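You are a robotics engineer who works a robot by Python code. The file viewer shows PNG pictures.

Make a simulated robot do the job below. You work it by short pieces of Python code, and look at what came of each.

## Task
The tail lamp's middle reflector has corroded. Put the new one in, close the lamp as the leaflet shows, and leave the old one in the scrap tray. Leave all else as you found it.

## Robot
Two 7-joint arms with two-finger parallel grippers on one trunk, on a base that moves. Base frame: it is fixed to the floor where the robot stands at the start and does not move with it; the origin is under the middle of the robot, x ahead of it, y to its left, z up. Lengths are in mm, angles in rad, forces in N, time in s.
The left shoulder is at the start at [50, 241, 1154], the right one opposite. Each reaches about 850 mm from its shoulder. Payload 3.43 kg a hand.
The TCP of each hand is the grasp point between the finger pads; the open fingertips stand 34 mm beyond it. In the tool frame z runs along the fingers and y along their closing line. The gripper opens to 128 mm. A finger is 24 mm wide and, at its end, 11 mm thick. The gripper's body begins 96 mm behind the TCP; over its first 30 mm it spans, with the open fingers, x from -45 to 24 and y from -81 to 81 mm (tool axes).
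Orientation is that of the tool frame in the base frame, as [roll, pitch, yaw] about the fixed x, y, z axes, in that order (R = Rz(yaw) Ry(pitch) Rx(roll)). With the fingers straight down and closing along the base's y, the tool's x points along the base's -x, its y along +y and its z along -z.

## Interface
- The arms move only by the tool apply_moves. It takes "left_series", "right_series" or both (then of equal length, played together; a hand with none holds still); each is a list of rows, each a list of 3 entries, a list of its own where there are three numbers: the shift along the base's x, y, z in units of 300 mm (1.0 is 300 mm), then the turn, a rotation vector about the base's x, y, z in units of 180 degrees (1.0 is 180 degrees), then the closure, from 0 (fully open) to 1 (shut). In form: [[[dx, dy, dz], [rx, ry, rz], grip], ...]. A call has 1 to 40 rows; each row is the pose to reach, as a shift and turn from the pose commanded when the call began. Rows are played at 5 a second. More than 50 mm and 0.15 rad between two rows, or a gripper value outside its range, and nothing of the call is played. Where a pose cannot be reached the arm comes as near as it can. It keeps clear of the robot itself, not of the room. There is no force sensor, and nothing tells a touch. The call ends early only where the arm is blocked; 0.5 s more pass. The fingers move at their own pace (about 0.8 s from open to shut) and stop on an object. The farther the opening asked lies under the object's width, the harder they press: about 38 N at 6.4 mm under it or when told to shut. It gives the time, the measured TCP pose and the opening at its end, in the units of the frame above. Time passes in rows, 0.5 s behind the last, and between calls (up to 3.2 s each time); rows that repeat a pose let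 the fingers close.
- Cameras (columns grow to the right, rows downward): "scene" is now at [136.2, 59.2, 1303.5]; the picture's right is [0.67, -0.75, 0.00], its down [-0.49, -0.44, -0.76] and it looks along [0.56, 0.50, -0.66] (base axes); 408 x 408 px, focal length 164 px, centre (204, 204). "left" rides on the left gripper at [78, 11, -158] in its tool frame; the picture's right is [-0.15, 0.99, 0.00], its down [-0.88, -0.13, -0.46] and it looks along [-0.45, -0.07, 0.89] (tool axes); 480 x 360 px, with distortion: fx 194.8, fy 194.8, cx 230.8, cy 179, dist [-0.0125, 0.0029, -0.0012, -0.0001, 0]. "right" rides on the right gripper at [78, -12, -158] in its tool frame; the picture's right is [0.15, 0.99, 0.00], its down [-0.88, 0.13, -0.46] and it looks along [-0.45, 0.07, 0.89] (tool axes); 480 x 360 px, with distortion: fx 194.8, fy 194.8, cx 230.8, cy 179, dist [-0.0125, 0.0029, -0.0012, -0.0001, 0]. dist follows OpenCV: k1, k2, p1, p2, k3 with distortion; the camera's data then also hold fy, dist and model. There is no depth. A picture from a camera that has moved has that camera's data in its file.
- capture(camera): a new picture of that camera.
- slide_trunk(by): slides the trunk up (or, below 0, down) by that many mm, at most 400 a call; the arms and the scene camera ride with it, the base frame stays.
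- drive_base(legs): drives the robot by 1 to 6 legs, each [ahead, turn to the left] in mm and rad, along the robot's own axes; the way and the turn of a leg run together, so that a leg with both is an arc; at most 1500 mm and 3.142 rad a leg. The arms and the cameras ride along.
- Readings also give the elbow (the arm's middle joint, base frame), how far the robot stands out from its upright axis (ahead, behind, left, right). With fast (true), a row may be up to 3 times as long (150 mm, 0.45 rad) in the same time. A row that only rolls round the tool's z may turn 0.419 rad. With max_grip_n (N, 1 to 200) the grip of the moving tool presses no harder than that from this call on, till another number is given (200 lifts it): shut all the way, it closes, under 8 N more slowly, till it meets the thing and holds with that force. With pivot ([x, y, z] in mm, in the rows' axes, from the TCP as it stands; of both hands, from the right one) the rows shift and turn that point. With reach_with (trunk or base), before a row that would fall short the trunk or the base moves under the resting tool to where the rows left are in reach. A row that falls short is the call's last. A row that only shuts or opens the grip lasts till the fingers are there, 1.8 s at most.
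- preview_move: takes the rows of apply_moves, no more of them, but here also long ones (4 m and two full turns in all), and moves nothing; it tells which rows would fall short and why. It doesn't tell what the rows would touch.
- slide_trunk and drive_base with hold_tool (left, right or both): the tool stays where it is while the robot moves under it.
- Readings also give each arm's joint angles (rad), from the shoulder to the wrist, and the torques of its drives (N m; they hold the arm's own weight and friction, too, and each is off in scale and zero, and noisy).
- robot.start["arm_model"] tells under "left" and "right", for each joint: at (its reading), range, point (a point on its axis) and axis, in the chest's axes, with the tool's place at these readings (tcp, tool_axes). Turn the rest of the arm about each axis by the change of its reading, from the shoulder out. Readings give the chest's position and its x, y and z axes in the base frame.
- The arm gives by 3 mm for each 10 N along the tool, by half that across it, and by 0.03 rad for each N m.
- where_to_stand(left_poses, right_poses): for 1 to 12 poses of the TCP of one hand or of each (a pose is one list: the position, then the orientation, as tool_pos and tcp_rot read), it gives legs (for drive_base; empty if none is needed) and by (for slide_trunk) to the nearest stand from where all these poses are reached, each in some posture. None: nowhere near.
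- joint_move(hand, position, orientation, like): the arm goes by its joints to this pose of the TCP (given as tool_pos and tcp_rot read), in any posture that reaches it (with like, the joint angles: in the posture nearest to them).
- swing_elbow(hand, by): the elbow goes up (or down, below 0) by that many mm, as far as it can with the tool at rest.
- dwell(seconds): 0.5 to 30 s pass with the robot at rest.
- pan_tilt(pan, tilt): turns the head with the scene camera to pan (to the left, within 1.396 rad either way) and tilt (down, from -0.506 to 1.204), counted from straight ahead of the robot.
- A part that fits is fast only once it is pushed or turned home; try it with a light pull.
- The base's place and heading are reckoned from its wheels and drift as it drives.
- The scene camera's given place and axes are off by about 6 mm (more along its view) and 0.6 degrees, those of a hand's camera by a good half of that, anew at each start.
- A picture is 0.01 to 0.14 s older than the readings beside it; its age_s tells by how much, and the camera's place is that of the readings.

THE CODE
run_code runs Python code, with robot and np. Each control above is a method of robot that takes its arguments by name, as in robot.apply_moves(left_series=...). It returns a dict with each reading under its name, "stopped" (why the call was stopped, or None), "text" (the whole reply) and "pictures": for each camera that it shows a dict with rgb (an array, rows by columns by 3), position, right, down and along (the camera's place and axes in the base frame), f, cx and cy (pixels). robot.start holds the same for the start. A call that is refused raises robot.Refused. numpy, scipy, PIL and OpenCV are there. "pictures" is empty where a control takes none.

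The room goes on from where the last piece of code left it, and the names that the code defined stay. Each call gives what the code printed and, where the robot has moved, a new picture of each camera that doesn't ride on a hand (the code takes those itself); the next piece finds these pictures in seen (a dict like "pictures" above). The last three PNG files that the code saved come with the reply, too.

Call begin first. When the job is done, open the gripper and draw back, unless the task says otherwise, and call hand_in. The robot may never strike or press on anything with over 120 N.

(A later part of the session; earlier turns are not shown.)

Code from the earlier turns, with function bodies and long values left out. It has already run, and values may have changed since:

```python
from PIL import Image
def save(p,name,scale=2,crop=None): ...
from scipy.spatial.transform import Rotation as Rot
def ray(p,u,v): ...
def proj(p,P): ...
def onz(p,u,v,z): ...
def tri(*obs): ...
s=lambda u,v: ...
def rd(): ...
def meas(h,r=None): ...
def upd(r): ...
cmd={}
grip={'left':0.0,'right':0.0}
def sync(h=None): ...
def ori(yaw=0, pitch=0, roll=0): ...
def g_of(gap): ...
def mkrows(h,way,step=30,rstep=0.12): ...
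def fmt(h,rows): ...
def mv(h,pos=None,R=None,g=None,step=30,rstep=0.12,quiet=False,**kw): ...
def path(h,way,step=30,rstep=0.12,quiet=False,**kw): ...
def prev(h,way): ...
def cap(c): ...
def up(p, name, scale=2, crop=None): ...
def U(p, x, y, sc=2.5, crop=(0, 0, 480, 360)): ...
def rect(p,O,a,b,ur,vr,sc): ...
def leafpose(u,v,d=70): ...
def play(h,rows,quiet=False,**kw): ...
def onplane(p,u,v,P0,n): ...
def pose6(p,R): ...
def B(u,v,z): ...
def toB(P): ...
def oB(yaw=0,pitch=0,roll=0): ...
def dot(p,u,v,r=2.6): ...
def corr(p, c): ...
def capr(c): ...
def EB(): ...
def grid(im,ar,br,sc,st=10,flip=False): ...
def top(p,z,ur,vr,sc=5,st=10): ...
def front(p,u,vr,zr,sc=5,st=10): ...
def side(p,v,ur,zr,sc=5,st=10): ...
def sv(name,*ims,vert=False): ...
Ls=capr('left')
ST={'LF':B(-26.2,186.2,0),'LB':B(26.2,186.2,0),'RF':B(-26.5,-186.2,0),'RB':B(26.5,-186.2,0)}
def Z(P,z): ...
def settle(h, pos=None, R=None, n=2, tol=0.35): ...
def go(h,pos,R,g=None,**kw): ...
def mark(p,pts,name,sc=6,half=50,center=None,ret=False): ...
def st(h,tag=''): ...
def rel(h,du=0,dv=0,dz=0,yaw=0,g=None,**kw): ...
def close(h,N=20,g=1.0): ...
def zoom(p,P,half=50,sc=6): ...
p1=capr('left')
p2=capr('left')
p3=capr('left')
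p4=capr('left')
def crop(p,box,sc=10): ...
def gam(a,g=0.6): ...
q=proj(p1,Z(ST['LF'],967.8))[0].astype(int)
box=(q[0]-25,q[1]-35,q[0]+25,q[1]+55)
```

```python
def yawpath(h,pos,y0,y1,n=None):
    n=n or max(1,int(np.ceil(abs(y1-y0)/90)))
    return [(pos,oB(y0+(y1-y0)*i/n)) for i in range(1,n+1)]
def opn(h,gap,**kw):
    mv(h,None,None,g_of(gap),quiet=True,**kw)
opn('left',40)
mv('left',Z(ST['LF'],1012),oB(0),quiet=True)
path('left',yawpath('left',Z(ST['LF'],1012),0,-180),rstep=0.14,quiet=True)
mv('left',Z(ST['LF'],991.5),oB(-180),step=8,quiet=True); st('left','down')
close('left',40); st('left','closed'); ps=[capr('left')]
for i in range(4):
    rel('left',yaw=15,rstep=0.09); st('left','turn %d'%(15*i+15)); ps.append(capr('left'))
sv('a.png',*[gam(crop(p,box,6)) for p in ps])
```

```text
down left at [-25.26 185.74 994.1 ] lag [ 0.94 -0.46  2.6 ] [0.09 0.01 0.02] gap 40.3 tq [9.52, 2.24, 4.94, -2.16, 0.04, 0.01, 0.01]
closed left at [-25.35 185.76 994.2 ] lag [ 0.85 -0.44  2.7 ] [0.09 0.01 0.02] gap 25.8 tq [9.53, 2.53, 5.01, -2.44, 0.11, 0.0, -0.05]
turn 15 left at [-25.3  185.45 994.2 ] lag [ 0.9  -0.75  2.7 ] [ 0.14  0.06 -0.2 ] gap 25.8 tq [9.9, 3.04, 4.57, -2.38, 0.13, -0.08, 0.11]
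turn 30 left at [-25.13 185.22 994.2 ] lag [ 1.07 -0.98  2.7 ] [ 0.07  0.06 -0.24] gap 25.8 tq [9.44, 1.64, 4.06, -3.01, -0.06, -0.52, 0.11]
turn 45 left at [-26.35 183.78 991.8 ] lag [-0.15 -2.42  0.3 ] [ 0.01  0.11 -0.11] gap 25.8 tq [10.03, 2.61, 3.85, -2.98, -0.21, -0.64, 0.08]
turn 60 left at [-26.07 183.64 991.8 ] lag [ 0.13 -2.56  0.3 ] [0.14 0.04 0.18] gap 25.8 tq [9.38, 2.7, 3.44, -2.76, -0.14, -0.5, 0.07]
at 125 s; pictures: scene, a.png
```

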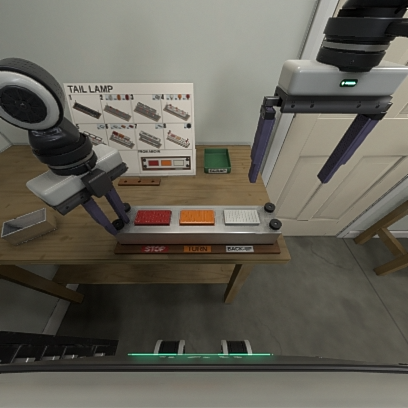

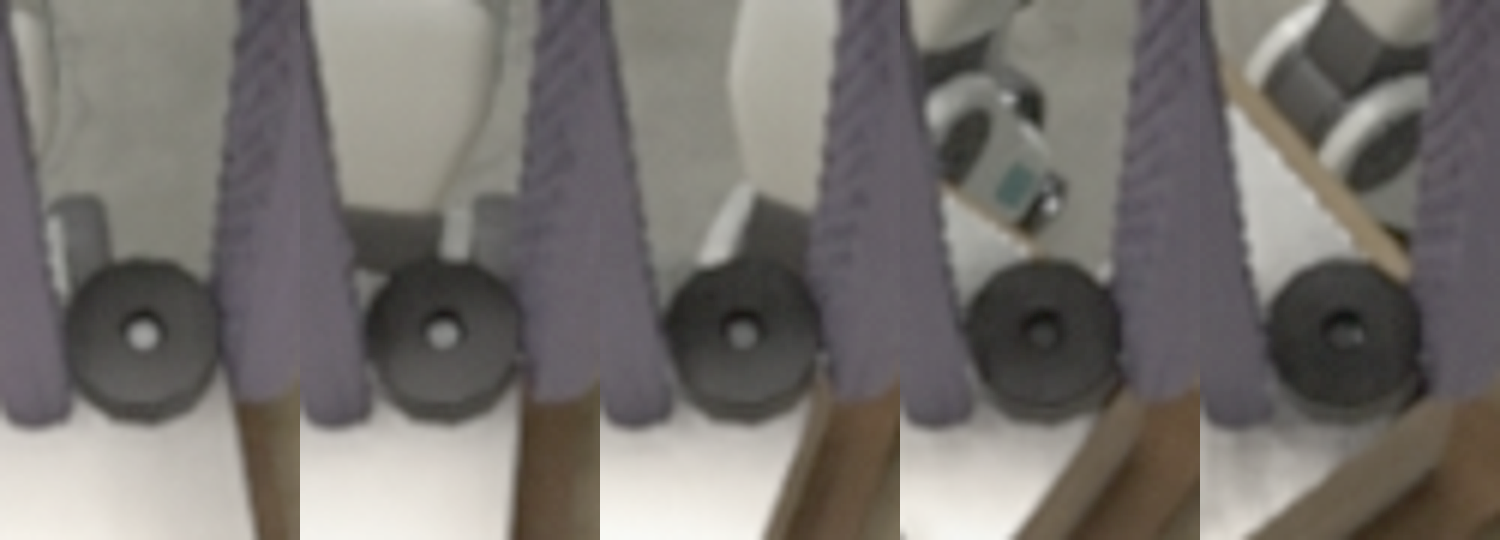

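```python
ps=[capr('left')]
for i in range(3):
    rel('left',dz=2.5,step=1.5); st('left','lift'); ps.append(capr('left'))
sv('a.png',*[gam(crop(p,box,8)) for p in ps])
```

```text
lift left at [-26.07 183.64 991.8 ] lag [ 0.13 -2.56 -2.2 ] [0.11 0.12 0.3 ] gap 25.8 tq [11.68, 1.67, 5.09, -3.35, -0.19, -0.82, 0.06]
lift left at [-26.07 183.64 991.8 ] lag [ 0.13 -2.56 -4.7 ] [0.05 0.14 0.3 ] gap 25.8 tq [13.11, 1.3, 5.99, -3.64, -0.23, -0.98, 0.02]
lift left at [-26.06 183.74 991.8 ] lag [ 0.14 -2.46 -7.2 ] [0.05 0.14 0.3 ] gap 25.8 tq [14.44, 1.21, 6.93, -4.21, -0.08, -1.26, -0.02]
at 126 s; pictures: scene, a.png
```

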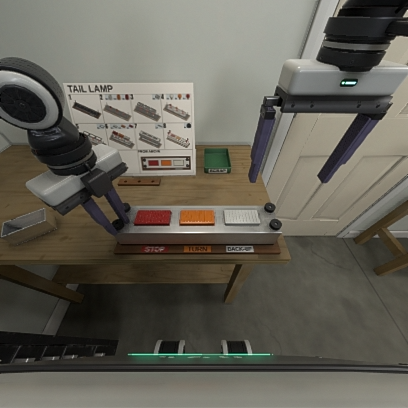

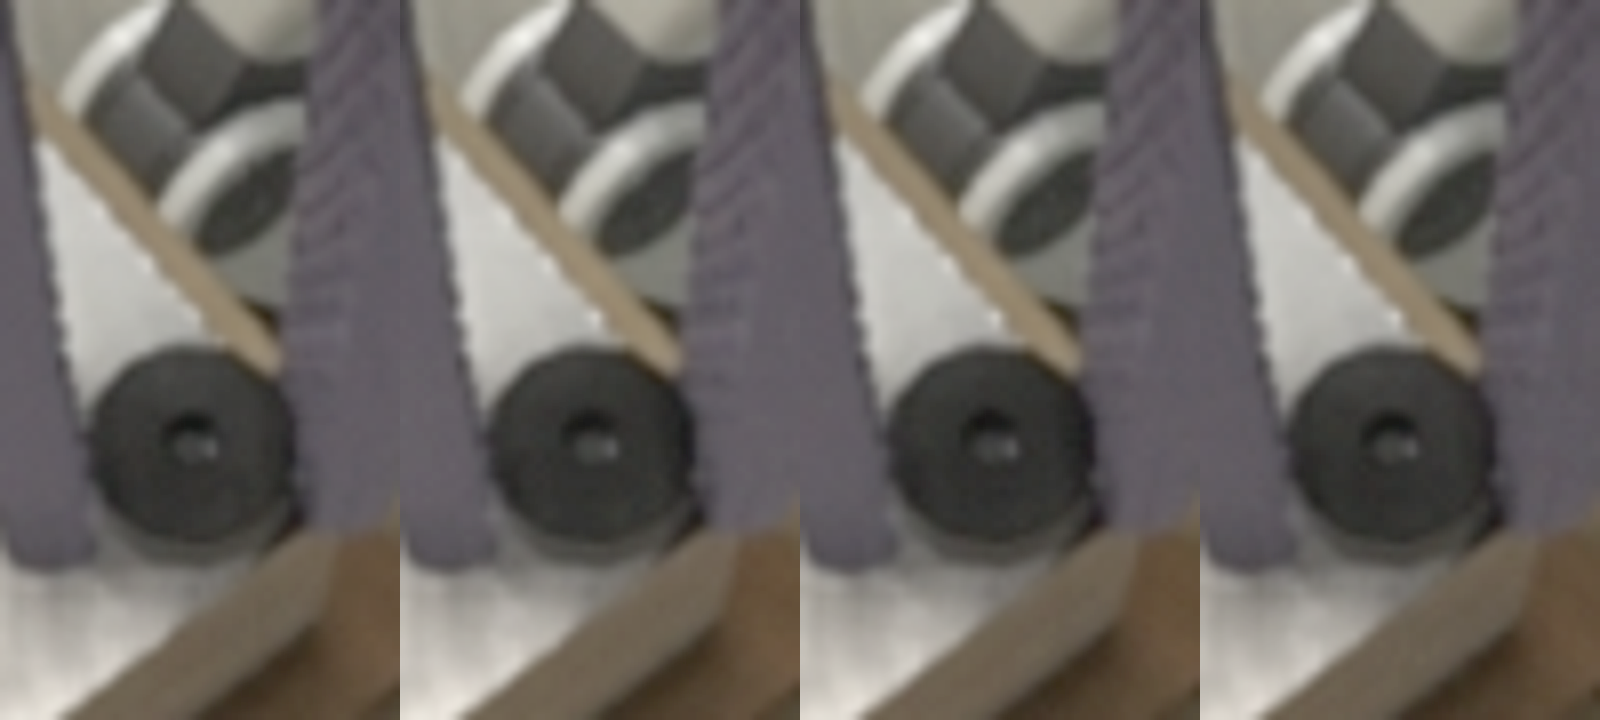

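```python
rel('left',dz=-4,step=2); st('left','eased')
ps=[]
for i in range(7):
    rel('left',yaw=32,rstep=0.14); st('left','turn %d'%(60+32*i+32)); ps.append(capr('left'))
sv('a.png',*[gam(crop(p,box,5)) for p in ps]); print(rd()['text'])
```

```text
eased left at [-26.06 183.74 991.8 ] lag [ 0.14 -2.46 -3.2 ] [-0.12  0.33  0.35] gap 25.8 tq [11.13, 2.61, 4.99, -3.32, -0.23, -0.86, 0.01]
turn 92 left at [-24.34 184.4  993.7 ] lag [ 1.86 -1.8  -1.3 ] [-0.33  0.21 -0.19] gap 25.8 tq [11.55, 2.71, 4.82, -2.79, 0.28, -1.12, 0.03]
turn 124 left at [-23.79 184.72 993.8 ] lag [ 2.41 -1.48 -1.2 ] [-0.43 -0.12  0.24] gap 25.8 tq [11.69, 2.6, 4.29, -3.33, 0.03, -1.47, 0.03]
turn 156 left at [-23.35 185.66 993.6 ] lag [ 2.85 -0.54 -1.4 ] [-0.22 -0.24 -0.13] gap 25.8 tq [11.44, 2.9, 4.7, -3.2, 0.3, -1.06, 0.04]
turn 188 left at [-23.37 186.17 993.7 ] lag [ 2.83 -0.03 -1.3 ] [-0.26 -0.26  0.08] gap 25.8 tq [10.45, 2.2, 4.62, -1.6, 0.82, -0.61, 0.03]
turn 220 left at [-23.7  186.02 994.1 ] lag [ 2.5  -0.18 -0.9 ] [-0.01 -0.19  0.05] gap 25.8 tq [11.21, 2.9, 5.68, -2.07, 0.88, -0.28, 0.02]
turn 252 left at [-24.15 186.39 994.2 ] lag [ 2.05  0.19 -0.8 ] [ 0.05 -0.04  0.31] gap 25.8 tq [11.53, 3.22, 6.17, -2.88, 0.83, 0.03, 0.01]
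turn 284 left at [-25.18 186.95 994.1 ] lag [ 1.02  0.75 -0.9 ] [ 0.09 -0.06 -0.12] gap 25.8 tq [11.56, 2.97, 6.19, -4.48, 0.47, 0.25, -0.02]
clock: 135.2
left_tool_pos: [444.4, 518.7, 994.1]
left_tcp_rot: [-3.14, 0.001, -1.182]
left_finger_gap: 25.8
left_joint angles: [-0.642, 2.45, 0.742, 2.128, 2.112, -1.15, 2.847]
left_joint torques: [11.56, 2.97, 6.19, -4.48, 0.47, 0.25, -0.02]
left_elbow: [256.7, 724.6, 1341.6]
right_tool_pos: [529.8, 159.3, 1112.0]
right_tcp_rot: [3.14, -0.004, -3.006]
right_finger_gap: 127.9
right_joint angles: [2.122, 0.7, -1.639, 1.798, 2.053, -1.751, 1.131]
right_joint torques: [10.14, -1.74, 6.85, -2.1, 0.02, -0.01, 0.07]
right_elbow: [425.8, -115.6, 1283.4]
left joints allow a turn about the tool's z of: [5.934, -0.175]
trunk travel left (down, up): [-325.0, 76.0]
robot x, y, heading: [106.0, 268.0, 0.141]
stands out: [451.0, 280.0, 501.0, 487.0]
chest position: [104.8, 269.3, 1154.1]
chest axes: [[0.9906, 0.1366, -0.0004], [-0.1366, 0.9906, -0.0004], [0.0004, 0.0005, 1.0]]
head pan, tilt: [0.002, 0.848]
at 135 s; pictures: scene, a.png
```

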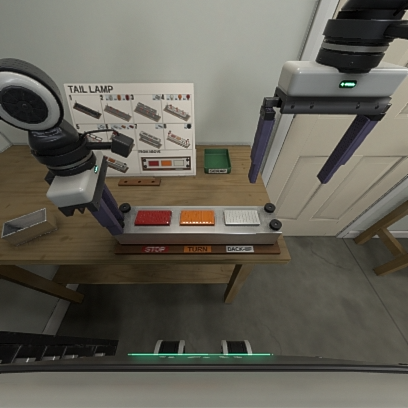

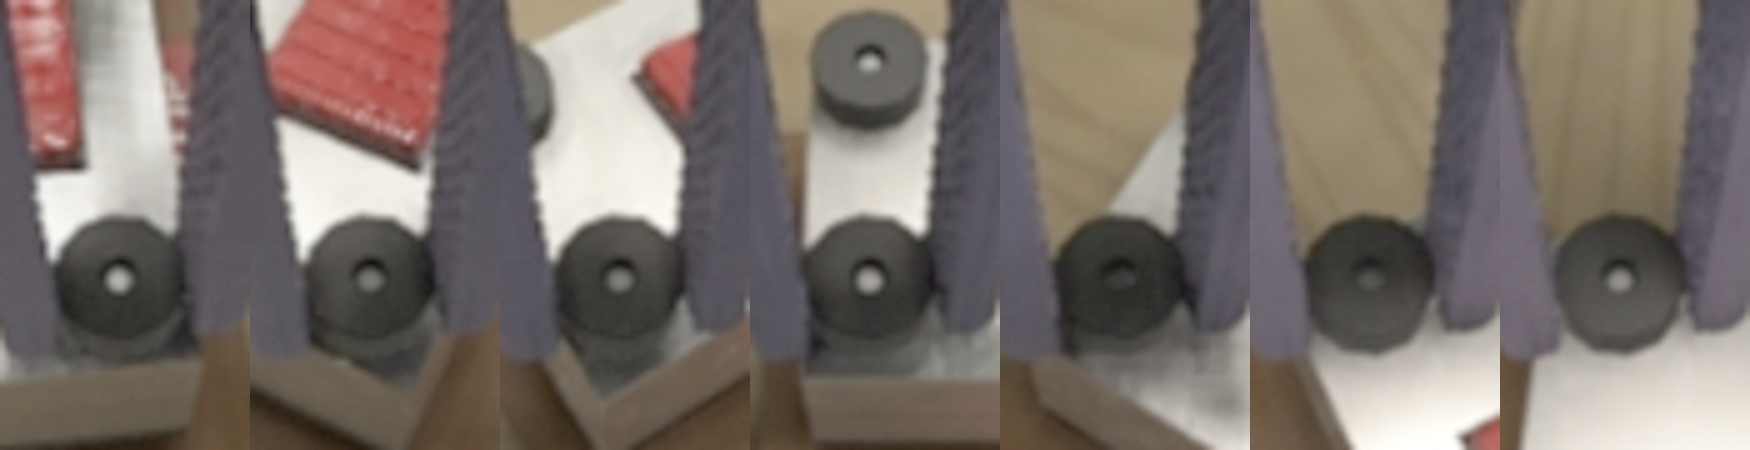

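```python
import time
ps=[capr('left')]
for i in range(2):
    rel('left',dz=3,step=1.5); st('left','lift'); ps.append(capr('left'))
sv('a.png',*[gam(crop(p,box,8)) for p in ps])
```

```text
lift left at [-25.18 186.95 994.1 ] lag [ 1.02  0.75 -3.9 ] [ 0.09 -0.06 -0.24] gap 25.8 tq [14.01, 2.84, 9.05, -5.84, 0.64, 0.52, -0.02]
lift left at [-25.19 186.85 994.2 ] lag [ 1.01  0.65 -6.8 ] [ 0.09 -0.06 -0.24] gap 25.8 tq [16.25, 1.66, 9.07, -5.64, 0.65, -0.09, -0.06]
at 136 s; pictures: scene, a.png
```

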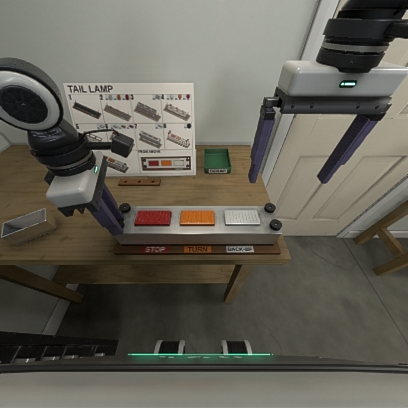

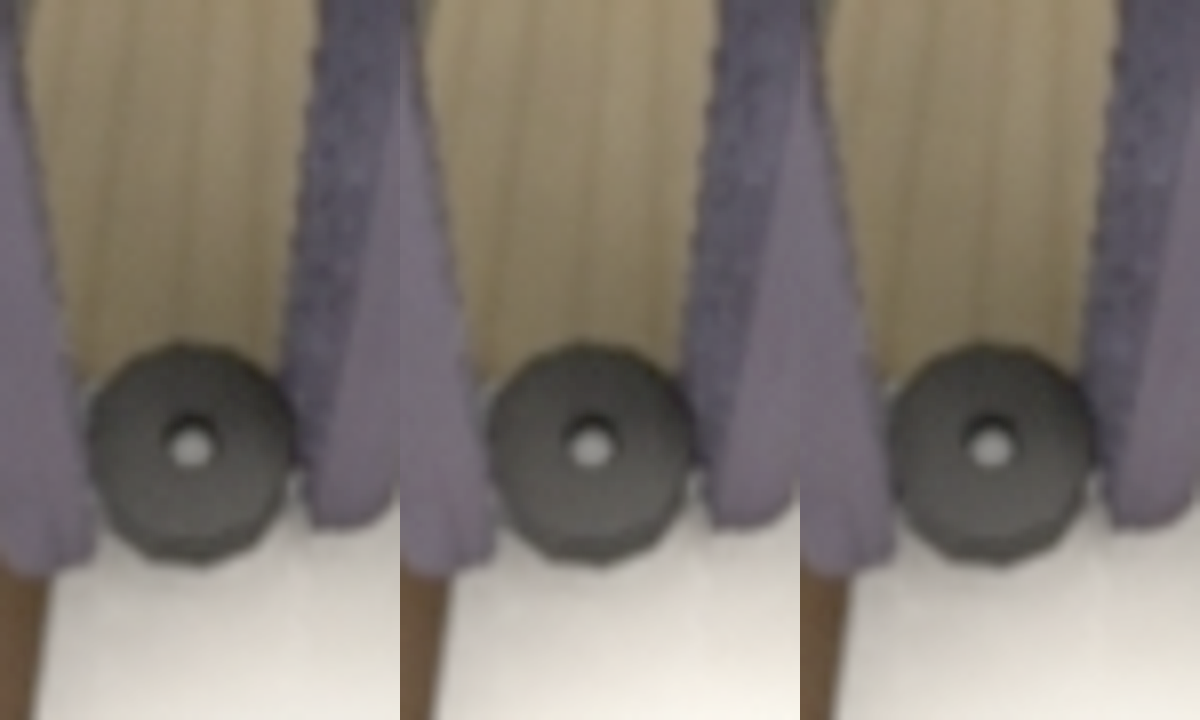

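```python
YR={'left':(-215,105),'right':(-215,105)}
def curyaw(h):
    return YAW[h]
YAW={'left':104,'right':0}
def spin(h,y1,pos=None,rstep=0.3,g=None,**kw):
    y0=YAW[h]; p0=cmd[h][0]; pos=p0 if pos is None else np.array(pos,float)
    n=max(1,int(np.ceil(abs(y1-y0)/np.degrees(rstep))))
    if np.linalg.norm(pos-p0)>1e-6: n=max(n,int(np.ceil(abs(y1-y0)/8.)))
    rows=[(p0+(pos-p0)*i/n,oB(y0+(y1-y0)*i/n),grip[h] if g is None else g) for i in range(1,n+1)]
    play(h,rows,quiet=True,**kw); YAW[h]=y1
def stroke(h,P,zg,y0,y1,N=40,lift=3.0):
    # open, turn back above the nut, grip, turn with a slight upward bias
    mv(h,Z(P,zg+2.5),None,quiet=True,step=3)
    opn(h,38); mv(h,Z(P,zg+20),None,quiet=True,step=10); spin(h,y0)
    mv(h,Z(P,zg),None,quiet=True,step=8); close(h,N); st(h,'gripped'); pa=capr(h)
    rel(h,dz=lift); spin(h,y1,rstep=0.22); st(h,'turned'); 
    return pa,capr(h)
def pulltest(h,d=6):
    z0=meas(h)[0][2]; rel(h,dz=d,step=1.5); st(h,'pull'); return meas(h)[0][2]-z0
PLF=B(-25.6,186.0,0)
pa,pb=stroke('left',PLF,992,-215,105); print(pulltest('left',5)); pc=capr('left')
sv('a.png',*[gam(crop(p,box,8)) for p in (pa,pb,pc)])
```

```text
gripped left at [-24.38 187.54 993.1 ] lag [1.22 1.54 1.1 ] [ 0.24 -0.25  0.19] gap 25.5 tq [9.55, 2.36, 5.03, -2.36, 0.04, -0.05, -0.03]
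turned left at [-25.88 185.63 993.8 ] lag [-0.28 -0.37 -1.2 ] [ 0.14 -0.04  0.31] gap 25.5 tq [12.48, 2.68, 5.58, -4.86, 0.01, -0.16, 0.03]
pull left at [-25.88 185.63 993.8 ] lag [-0.28 -0.37 -6.2 ] [0.09 0.08 0.19] gap 25.5 tq [16.02, 1.4, 7.73, -6.84, -0.14, -0.66, -0.09]
0.0
at 153 s; pictures: scene, a.png
```

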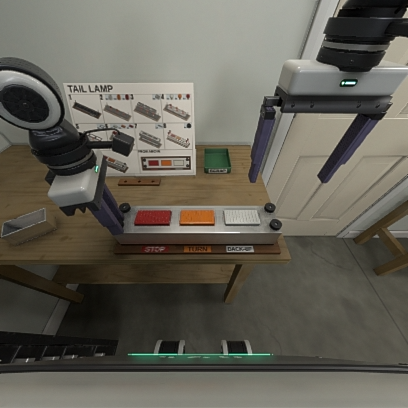

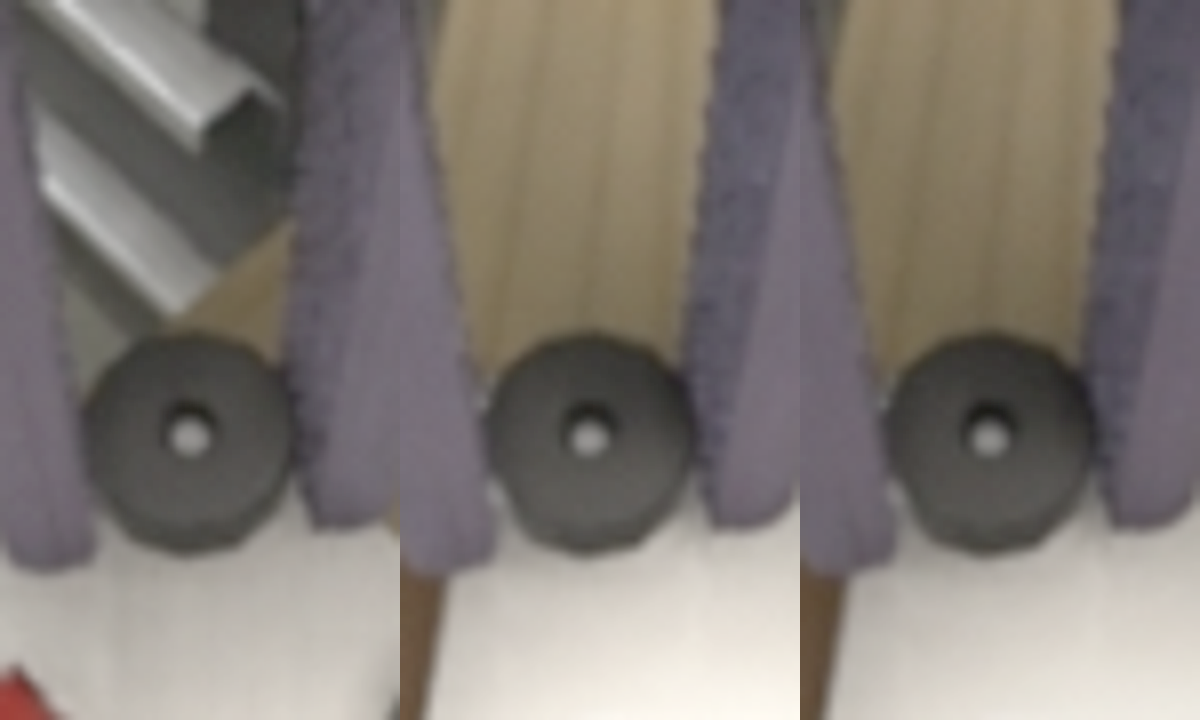

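```python
tot=604; ps=[]
for k in range(2):
    pa,pb=stroke('left',PLF,992.5+k*0.7,-215,105); tot+=320
    d=pulltest('left',5); ps+= [pa,capr('left')]; print(tot,d)
    if d>1.5: break
sv('a.png',*[gam(crop(p,box,8)) for p in ps])
```

```text
gripped left at [-24.48 185.53 994.2 ] lag [ 1.12 -0.47  1.7 ] [-0.18 -0.04 -0.1 ] gap 25.4 tq [9.46, 2.97, 5.07, -2.31, 0.09, -0.01, -0.03]
turned left at [-23.63 185.81 995.2 ] lag [ 1.97 -0.19 -0.3 ] [0.12 0.01 0.37] gap 25.5 tq [11.38, 2.96, 5.97, -3.97, 0.37, 0.54, 0.05]
pull left at [-23.63 185.81 995.2 ] lag [ 1.97 -0.19 -5.3 ] [0.3  0.17 0.14] gap 25.5 tq [16.58, 2.34, 9.86, -7.36, 0.16, -0.02, -0.08]
924 0.0
gripped left at [-24.14 185.07 994.1 ] lag [ 1.46 -0.93  0.9 ] [ 0.18  0.04 -0.21] gap 24.7 tq [9.52, 2.19, 5.04, -2.47, 0.1, -0.01, -0.04]
turned left at [-23.93 185.14 994.5 ] lag [ 1.67 -0.86 -1.7 ] [-0.1  -0.07  0.08] gap 24.8 tq [11.9, 2.73, 4.67, -4.72, -0.46, -0.4, 0.01]
pull left at [-23.91 185.24 994.5 ] lag [ 1.69 -0.76 -6.7 ] [-0.26  0.17 -0.04] gap 24.8 tq [15.45, 1.41, 6.88, -6.71, -0.25, -1.13, -0.06]
1244 0.0
at 184 s; pictures: scene, a.png
```

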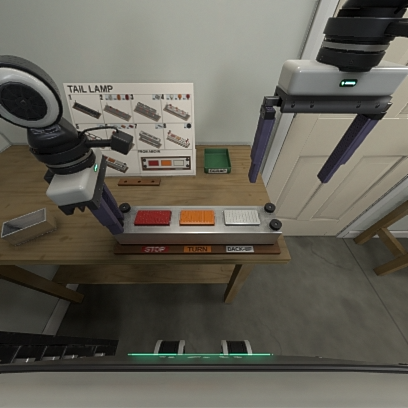

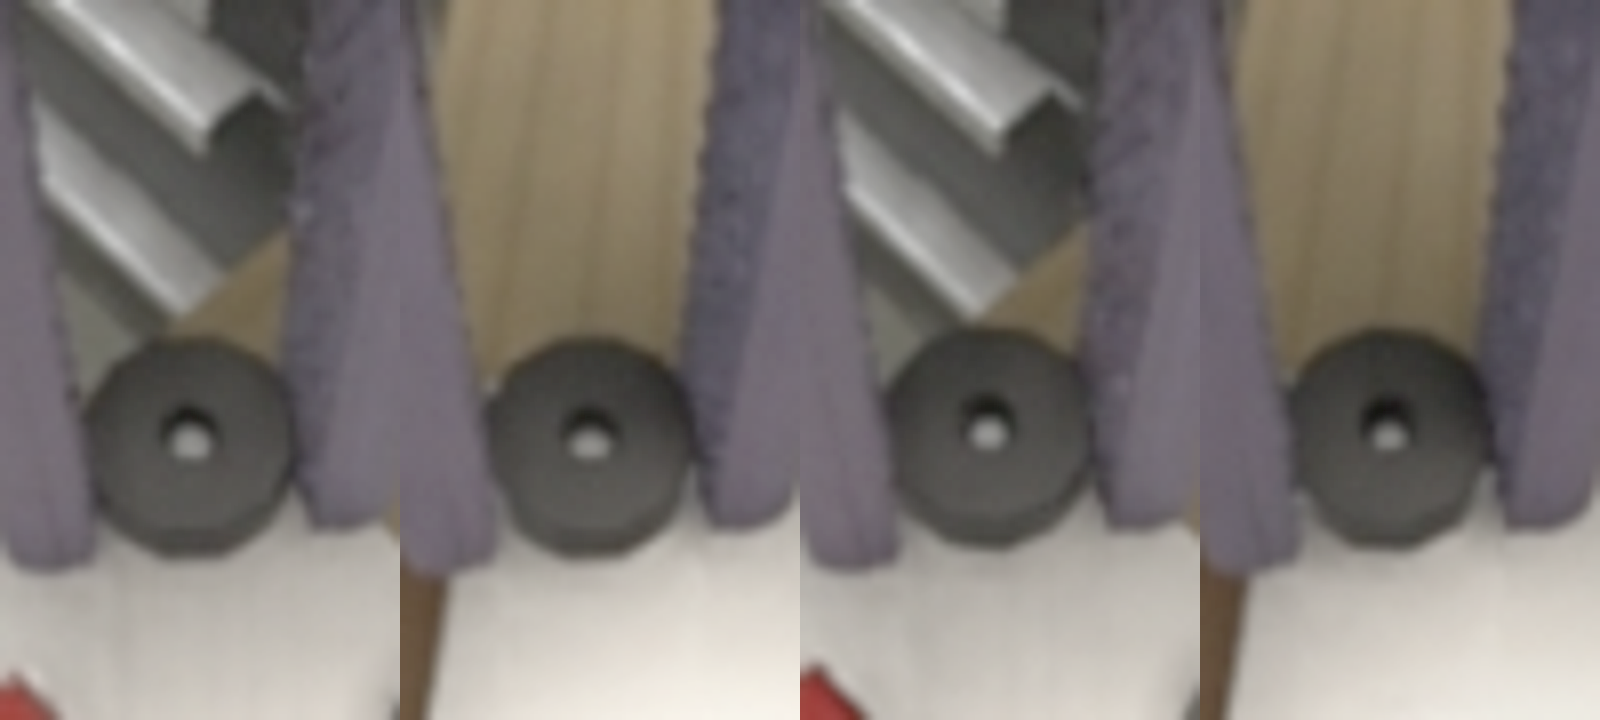

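```python
def sideview_left():
    path('left',[(B(0,240,1080),oB(-90,0)),(B(0,250,1010),oB(-90,50))],quiet=True); YAW['left']=-90
    p=capr('left')
    mv('left',B(0,240,1080),oB(-90,0),quiet=True)
    return p
mv('left',Z(PLF,996),None,quiet=True,step=3); opn('left',40); mv('left',Z(PLF,1040),None,quiet=True); spin('left',-90); opn('left',100)
Ls2=sideview_left()
sv('a.png',side(Ls,186,(-50,50),(940,990),8),side(Ls2,186,(-50,50),(940,990),8))
```

```text
at 195 s; pictures: scene, a.png
```

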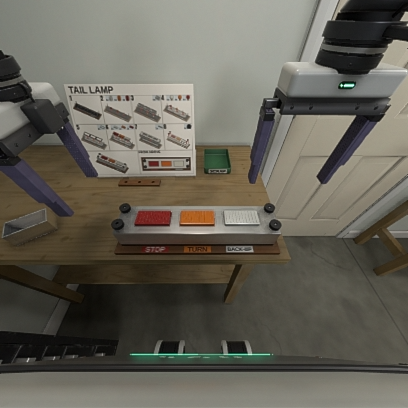

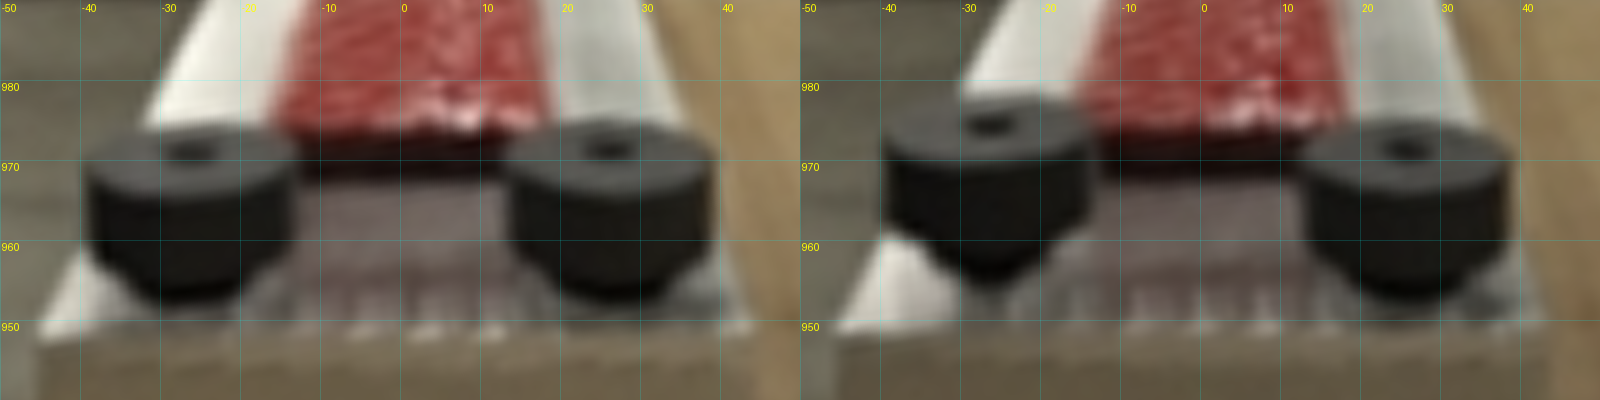

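```python
t0=time.time()
def stroke(h,P,zg,y0,y1,N=40,lift=3.0,verbose=False):
    mv(h,Z(P,min(cmd[h][0][2],zg+2.5)),None,quiet=True,step=3) if grip[h]==1 else None
    opn(h,38); mv(h,Z(P,zg+17),None,quiet=True,step=10); spin(h,y0,rstep=0.38)
    mv(h,Z(P,zg),None,quiet=True,step=8); close(h,N); pa=capr(h)
    if verbose: st(h,'gripped')
    if not 23<rd()[h+'_finger_gap']<28: raise RuntimeError('odd gap %s'%rd()[h+'_finger_gap'])
    rel(h,dz=lift); spin(h,y1,rstep=0.25)
    if verbose: st(h,'turned')
    return pa,capr(h)
def unscrew(h,P,tot,z0=992,nmax=20,yr=(-215,105)):
    ps=[]
    for k in range(nmax):
        pa,pb=stroke(h,P,z0+tot/360.,*yr); tot+=yr[1]-yr[0]
        zz=meas(h)[0][2]; rel(h,dz=4.5,step=1.5); p_,_=meas(h); d=p_[2]-zz
        ps.append(capr(h)); print(tot,'rise %.1f'%d,'lag',toB(p_)-toB(cmd[h][0]),'gap',rd()[h+'_finger_gap'])
        if d>2.0 and p_[2]-cmd[h][0][2]>-3.7: return True,tot,ps
    return False,tot,ps
def strip(ps,name,box,sc=4,n=8):
    ims=[gam(crop(p,box,sc)) for p in ps]
    while len(ims)%n and len(ims)>n: ims.append(ims[0]*0)
    Image.fromarray(np.vstack([np.hstack(ims[i:i+n]) for i in range(0,len(ims),n)])).save(name)
mv('left',Z(PLF,1040),None,g_of(38),quiet=True)
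ok,tot,ps=unscrew('left',PLF,tot,nmax=6); print(ok,time.time()-t0)
boxL=(box[0],box[1],box[2],box[1]+60); strip(ps,'a.png',boxL,5)
```

```text
1564 rise 4.2 lag [1.2 0.1 1.1] gap 24.1
True 11.685278177261353
at 209 s; pictures: scene, a.png
```

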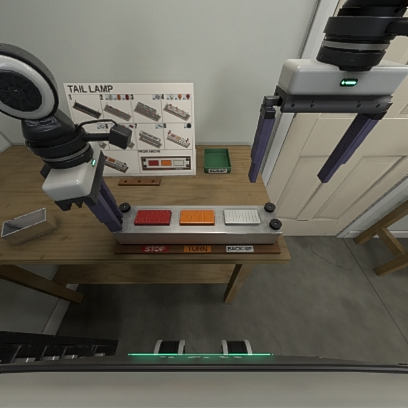

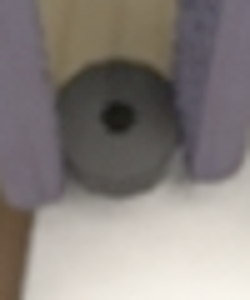

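```python
rel('left',dz=15,step=3); st('left'); pa=capr('left')
rel('left',dz=35,step=15); spin('left',0); pb=capr('left')
mv('left',B(110,186,1060),oB(0),quiet=True); pc=capr('left')
up(pc,'a.png',2.5)
sv('b.png',side(Ls,214,(-80,70),(865,910),8),gam(crop(pa,box,5)),gam(crop(pb,box,5)))
sv('c.png',top(pc,881,(-100,290),(-250,560),2,20))
```

```text
left at [ -24.32  185.2  1020.7 ] lag [ 1.28 -0.8   2.74] [ 0.04 -0.08  0.02] gap 24.1 tq [8.92, 3.36, 4.39, -3.69, 0.13, -0.1, -0.07]
at 214 s; pictures: scene, a.png, b.png, c.png
```

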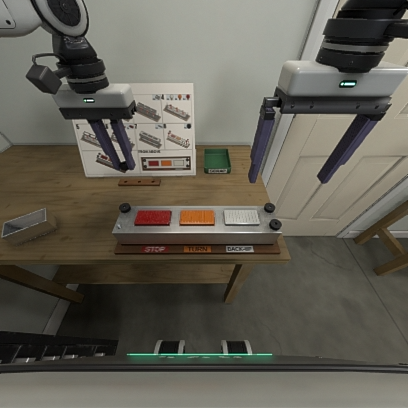

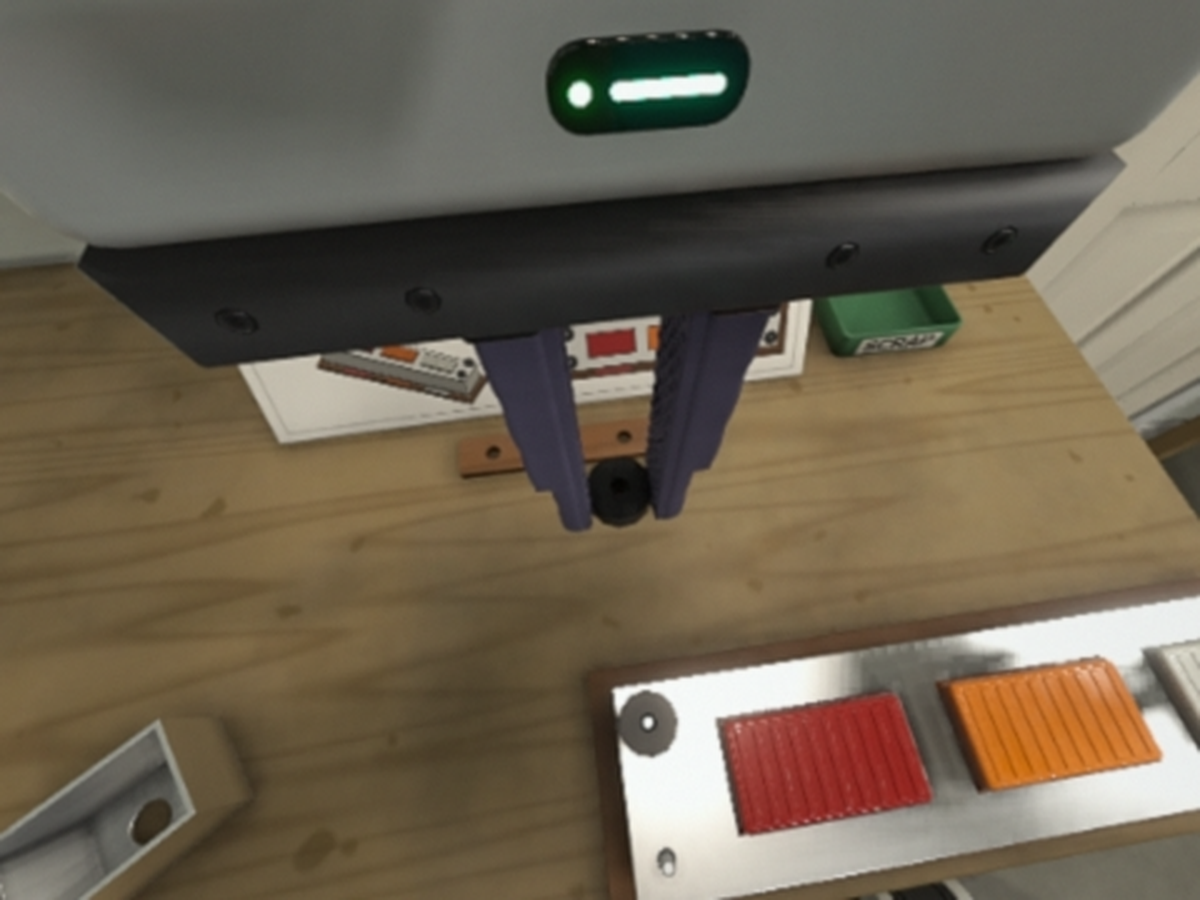

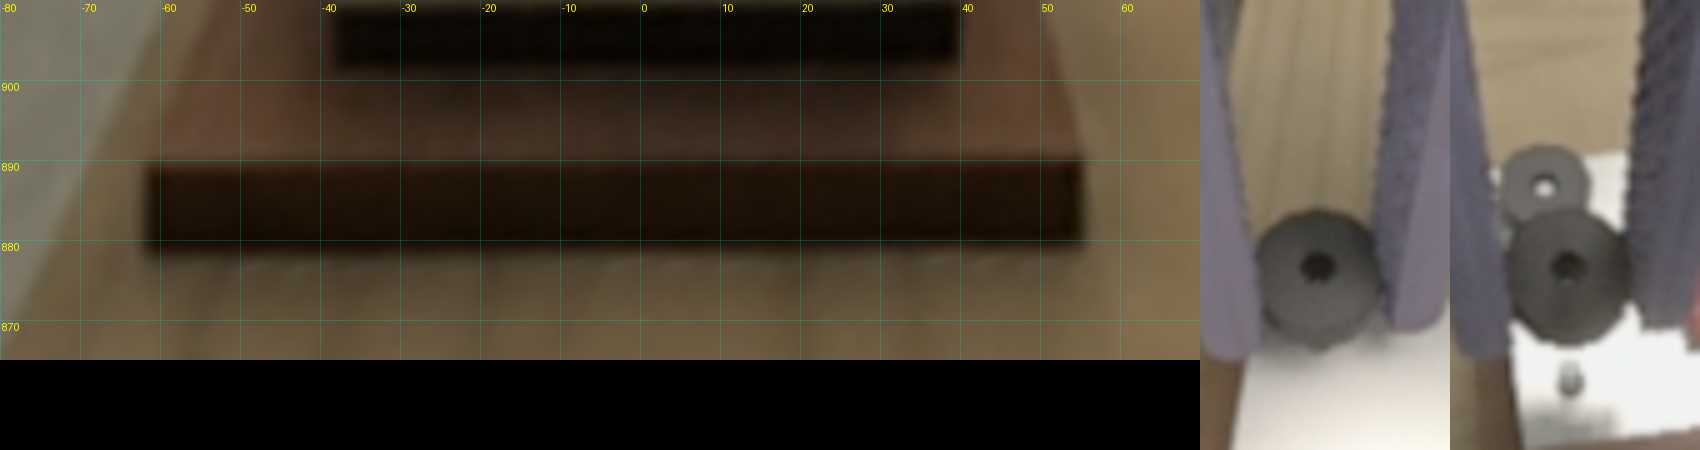

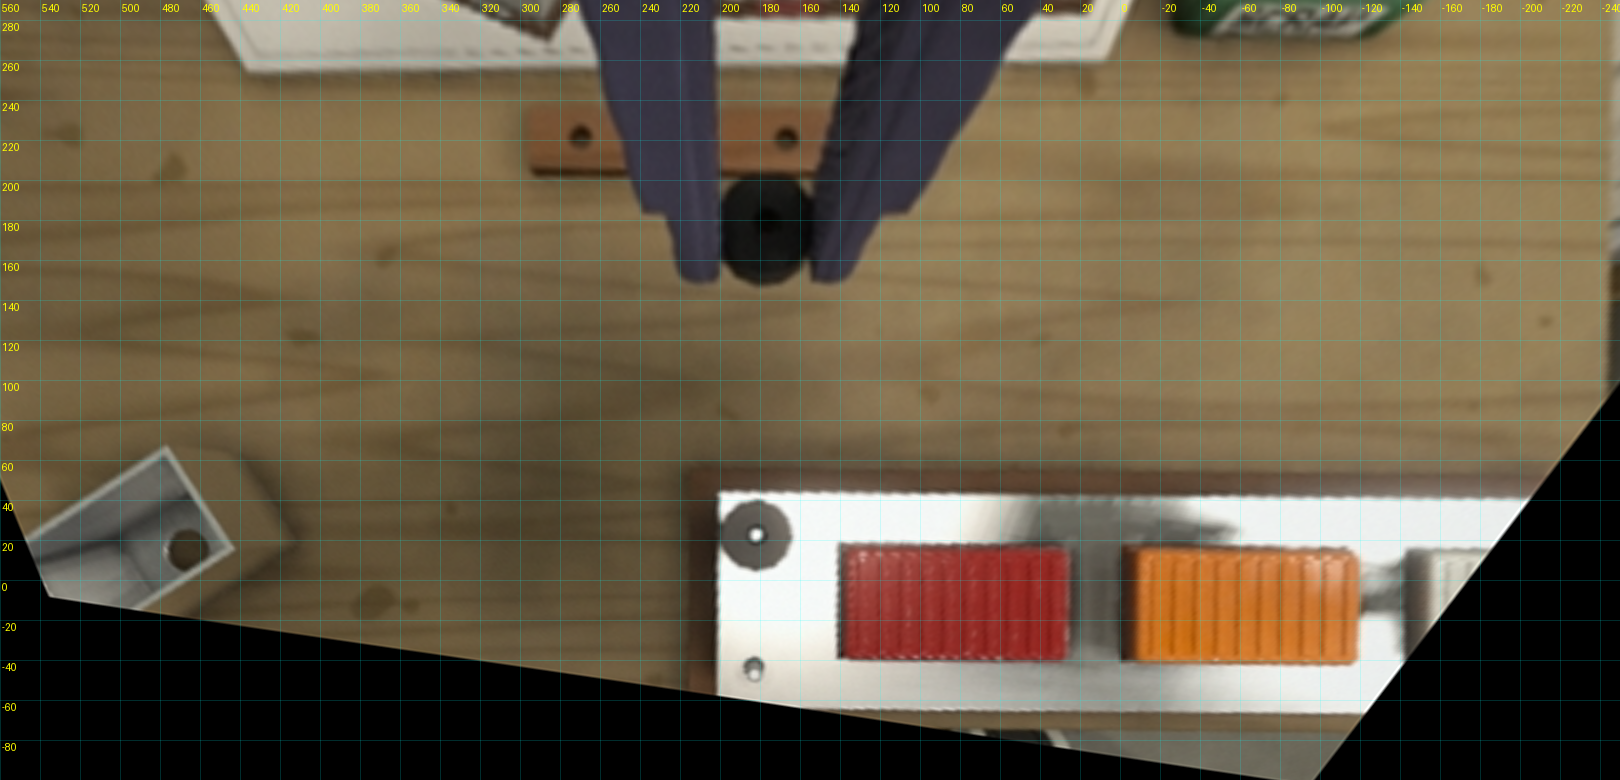

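```python
PARK={'LF':B(100,200,0),'LB':B(160,200,0),'RF':B(100,-180,0),'RB':B(160,-180,0)}
mv('left',Z(PARK['LF'],930),oB(0),quiet=True,step=20); st('left')
for z in (920,918,916,914.5):
    mv('left',Z(PARK['LF'],z),oB(0),quiet=True,step=3); st('left',z)
pa=capr('left')
sv('a.png',gam(crop(pa,box,8)))
```

```text
left at [101.15 200.44 930.6 ] lag [1.15 0.44 0.6 ] [-0.01 -0.18  0.17] gap 24.1 tq [13.43, 1.07, 5.51, -1.74, 0.05, -0.02, -0.04]
920 left at [101.15 199.12 921.1 ] lag [ 1.15 -0.88  1.1 ] [-0.03 -0.06  0.17] gap 24.1 tq [13.21, 1.07, 5.41, -1.71, 0.04, 0.0, -0.05]
918 left at [102.1 200.7 921.2] lag [2.1 0.7 3.2] [-0.01 -0.18  0.17] gap 24.1 tq [12.94, 0.96, 5.27, -1.76, 0.0, 0.02, 0.02]
916 left at [101.65 199.76 918.1 ] lag [ 1.65 -0.24  2.1 ] [-0.01 -0.18  0.17] gap 24.1 tq [12.76, 1.68, 5.14, -2.06, 0.07, 0.03, -0.05]
914.5 left at [101.69 199.34 918.1 ] lag [ 1.69 -0.66  3.6 ] [ 0.12 -0.16  0.17] gap 24.1 tq [12.12, 1.23, 4.55, -1.45, 0.18, 0.23, -0.09]
at 219 s; pictures: scene, a.png
```

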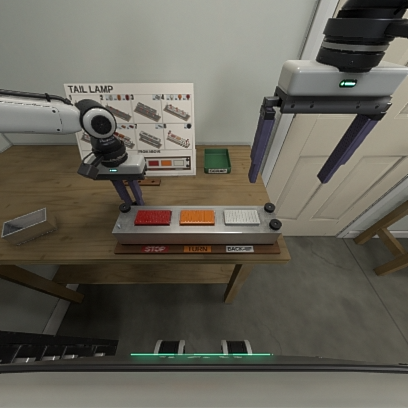

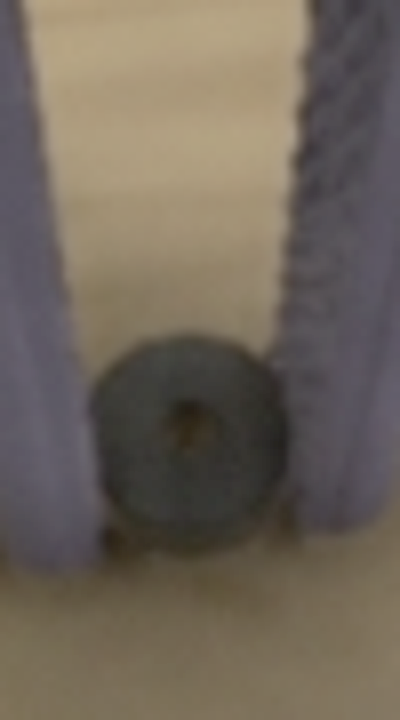

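```python
mv('left',Z(PARK['LF'],915.5),oB(0),quiet=True); opn('left',40); pa=capr('left')
mv('left',Z(PARK['LF'],1030),oB(0),quiet=True,step=20)
PLB=B(26.7,186.2,0)
mv('left',Z(PLB,1020),oB(0),quiet=True); pb=capr('left')
prev('left',yawpath('left',Z(PLB,1020),0,-215))
ok,tot,ps=unscrew('left',PLB,0,nmax=6); print(ok)
strip([pa,pb]+ps,'a.png',boxL,4)
```

```text
left hand would fall short: row 18, 19, 20, 21 (row 18: joint 2, 7 at its end (1 is at the shoulder); short by 2.0 mm and 0.89 rad; another posture of the arm reaches the last pose; with reach_with the robot looks for a place from which the rows are in reach)
320 rise 0.1 lag [ 0.5 -1.1 -6.8] gap 25.0
640 rise 0.0 lag [ 0.6  2.1 -6.6] gap 25.7
960 rise 0.0 lag [ 1.  -0.9 -6.6] gap 25.6
1280 rise 0.0 lag [ 1.7 -0.4 -4.7] gap 26.1
1600 rise 3.8 lag [ 0.8 -1.2  0.7] gap 25.8
True
at 294 s; pictures: scene, a.png
```

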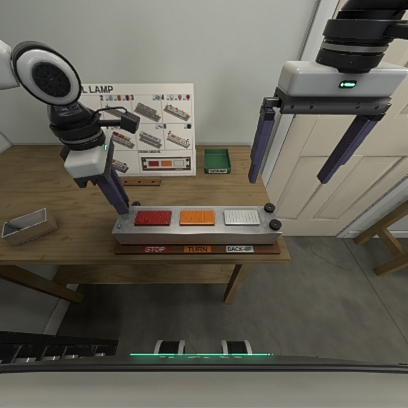

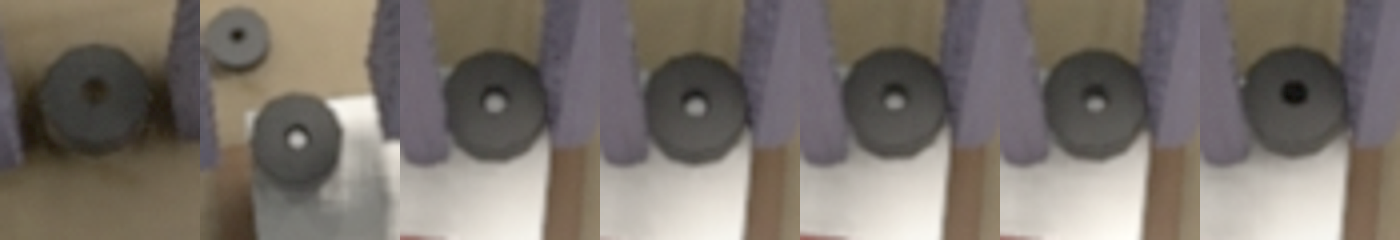

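```python
def park(h,key,z=915.5):
    rel(h,dz=15,step=3); rel(h,dz=15,step=15); spin(h,0)
    mv(h,Z(PARK[key],1030),oB(0),quiet=True); mv(h,Z(PARK[key],926),oB(0),quiet=True,step=20)
    for zz in (z+4,z+2,z,z-1):
        mv(h,Z(PARK[key],zz),oB(0),quiet=True,step=3); st(h,zz)
park('left','LB')
mv('left',Z(PARK['LB'],915.5),oB(0),quiet=True); opn('left',40); pa=capr('left')
mv('left',Z(PARK['LB'],1040),oB(0),quiet=True,step=20); mv('left',B(40,260,1060),oB(0),quiet=True); pb=capr('left'); up(pb,'a.png',2)
PRF=B(-26.5,-186.2,0); PRB=B(26.5,-186.2,0)
mv('right',Z(PRF,1040),oB(0),g_of(40),quiet=True)
ps=[]
for y in (0,-90,0,90,170):
    spin('right',y); mv('right',Z(PRF,1012),None,quiet=True,step=8); st('right',y); ps.append(capr('right')); print(rd()['right_joint angles'],[l for l in rd()['text'].split('\n') if 'allow' in l]) ; mv('right',Z(PRF,1030),None,quiet=True)
q=proj(ps[0],Z(PRF,967.8))[0].astype(int); boxR=(q[0]-25,q[1]-25,q[0]+25,q[1]+35)
strip(ps,'b.png',boxR,6)
```

```text
clock: 299.5
left_tool_pos: [610.3, 554.2, 1031.9]
left_tcp_rot: [-3.141, 0.002, -2.993]
left_finger_gap: 25.8
left_joint angles: [-1.157, 2.56, 1.258, 1.339, 1.923, -1.576, 0.716]
left_joint torques: [14.66, 0.72, 5.11, -1.9, 0.05, 0.03, 0.03]
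left_elbow: [346.8, 699.8, 1255.7]
left hand out of reach, approached as far as the arm can: row 5 (row 5: joint 1, 2 at its end (1 is at the shoulder); short by 17.0 mm and 0.0 rad)
right_tool_pos: [528.1, 157.8, 1111.1]
right_tcp_rot: [3.14, -0.004, -3.006]
right_finger_gap: 127.9
right_joint angles: [2.133, 0.698, -1.656, 1.801, 2.058, -1.74, 1.127]
right_joint torques: [10.19, -0.67, 6.74, -2.22, 0.11, 0.04, 0.03]
right_elbow: [421.1, -116.3, 1287.5]
left joints allow a turn about the tool's z of: [3.665, -2.269]
trunk travel left (down, up): [-325.0, 76.0]
robot x, y, heading: [106.0, 268.0, 0.141]
stands out: [588.0, 280.0, 466.0, 487.0]
chest position: [104.2, 269.6, 1155.8]
chest axes: [[0.9906, 0.1366, 0.0002], [-0.1366, 0.9906, 0.0002], [-0.0002, -0.0002, 1.0]]
head pan, tilt: [0.002, 0.848]
Traceback (most recent call last):
  File "code31", line 7, in <module>
    park('left','LB')
    ~~~~^^^^^^^^^^^^^
  File "code31", line 4, in park
    mv(h,Z(PARK[key],1030),oB(0),quiet=True); mv(h,Z(PARK[key],926),oB(0),quiet=True,step=20)
    ~~^^^^^^^^^^^^^^^^^^^^^^^^^^^^^^^^^^^^^^
  File "code4", line 48, in mv
    return play(h,mkrows(h,[(pos,R,g)],step,rstep),quiet,**kw)
  File "code8", line 11, in play
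    print(r['text']); sync(h); raise RuntimeError('move did not finish: '+str(p-ch[-1][0]))
                               ^^^^^^^^^^^^^^^^^^^^^^^^^^^^^^^^^^^^^^^^^^^^^^^^^^^^^^^^^^^^
RuntimeError: move did not finish: [-15.4  -4.5   1.9]
at 299 s; pictures: scene
```

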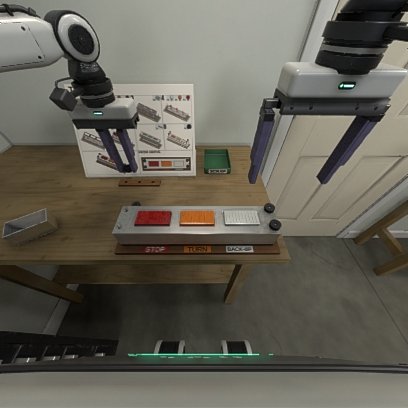

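```python
PARK['LB']=B(100,140,0)
h='left'; key='LB'
mv(h,Z(PARK[key],1030),oB(0),quiet=True); st(h); mv(h,Z(PARK[key],928),oB(0),quiet=True,step=20); st(h)
for zz in (922,920,918,916.5):
    mv(h,Z(PARK[key],zz),oB(0),quiet=True,step=3); st(h,zz)
```

```text
clock: 300.3
left_tool_pos: [586.3, 515.0, 1029.9]
left_tcp_rot: [-3.139, 0.002, -2.991]
left_finger_gap: 25.8
left_joint angles: [-1.155, 2.566, 1.311, 1.484, 1.916, -1.574, 0.874]
left_joint torques: [13.3, 1.2, 5.88, -2.31, 0.18, -0.15, -0.08]
left_elbow: [347.3, 700.0, 1257.6]
left hand out of reach, approached as far as the arm can: row 3 (row 3: joint 1, 2 at its end (1 is at the shoulder); short by 24.0 mm and 0.0 rad)
right_tool_pos: [528.5, 158.1, 1111.4]
right_tcp_rot: [3.139, -0.004, -3.006]
right_finger_gap: 127.9
right_joint angles: [2.136, 0.696, -1.653, 1.794, 2.063, -1.745, 1.126]
right_joint torques: [10.09, -2.15, 6.88, -2.26, 0.05, 0.01, 0.06]
right_elbow: [423.4, -113.9, 1284.9]
left joints allow a turn about the tool's z of: [3.84, -2.094]
trunk travel left (down, up): [-325.0, 76.0]
robot x, y, heading: [106.0, 268.0, 0.141]
stands out: [557.0, 280.0, 464.0, 487.0]
chest position: [105.2, 268.7, 1152.4]
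chest axes: [[0.9906, 0.1366, -0.0001], [-0.1366, 0.9906, -0.0001], [0.0001, 0.0001, 1.0]]
head pan, tilt: [0.002, 0.848]
Traceback (most recent call last):
  File "code32", line 4, in <module>
    mv(h,Z(PARK[key],1030),oB(0),quiet=True); st(h); mv(h,Z(PARK[key],928),oB(0),quiet=True,step=20); st(h)
    ~~^^^^^^^^^^^^^^^^^^^^^^^^^^^^^^^^^^^^^^
  File "code4", line 48, in mv
    return play(h,mkrows(h,[(pos,R,g)],step,rstep),quiet,**kw)
  File "code8", line 11, in play
    print(r['text']); sync(h); raise RuntimeError('move did not finish: '+str(p-ch[-1][0]))
                               ^^^^^^^^^^^^^^^^^^^^^^^^^^^^^^^^^^^^^^^^^^^^^^^^^^^^^^^^^^^^
RuntimeError: move did not finish: [11.2 24.5 -0.1]
at 300 s; pictures: scene
```

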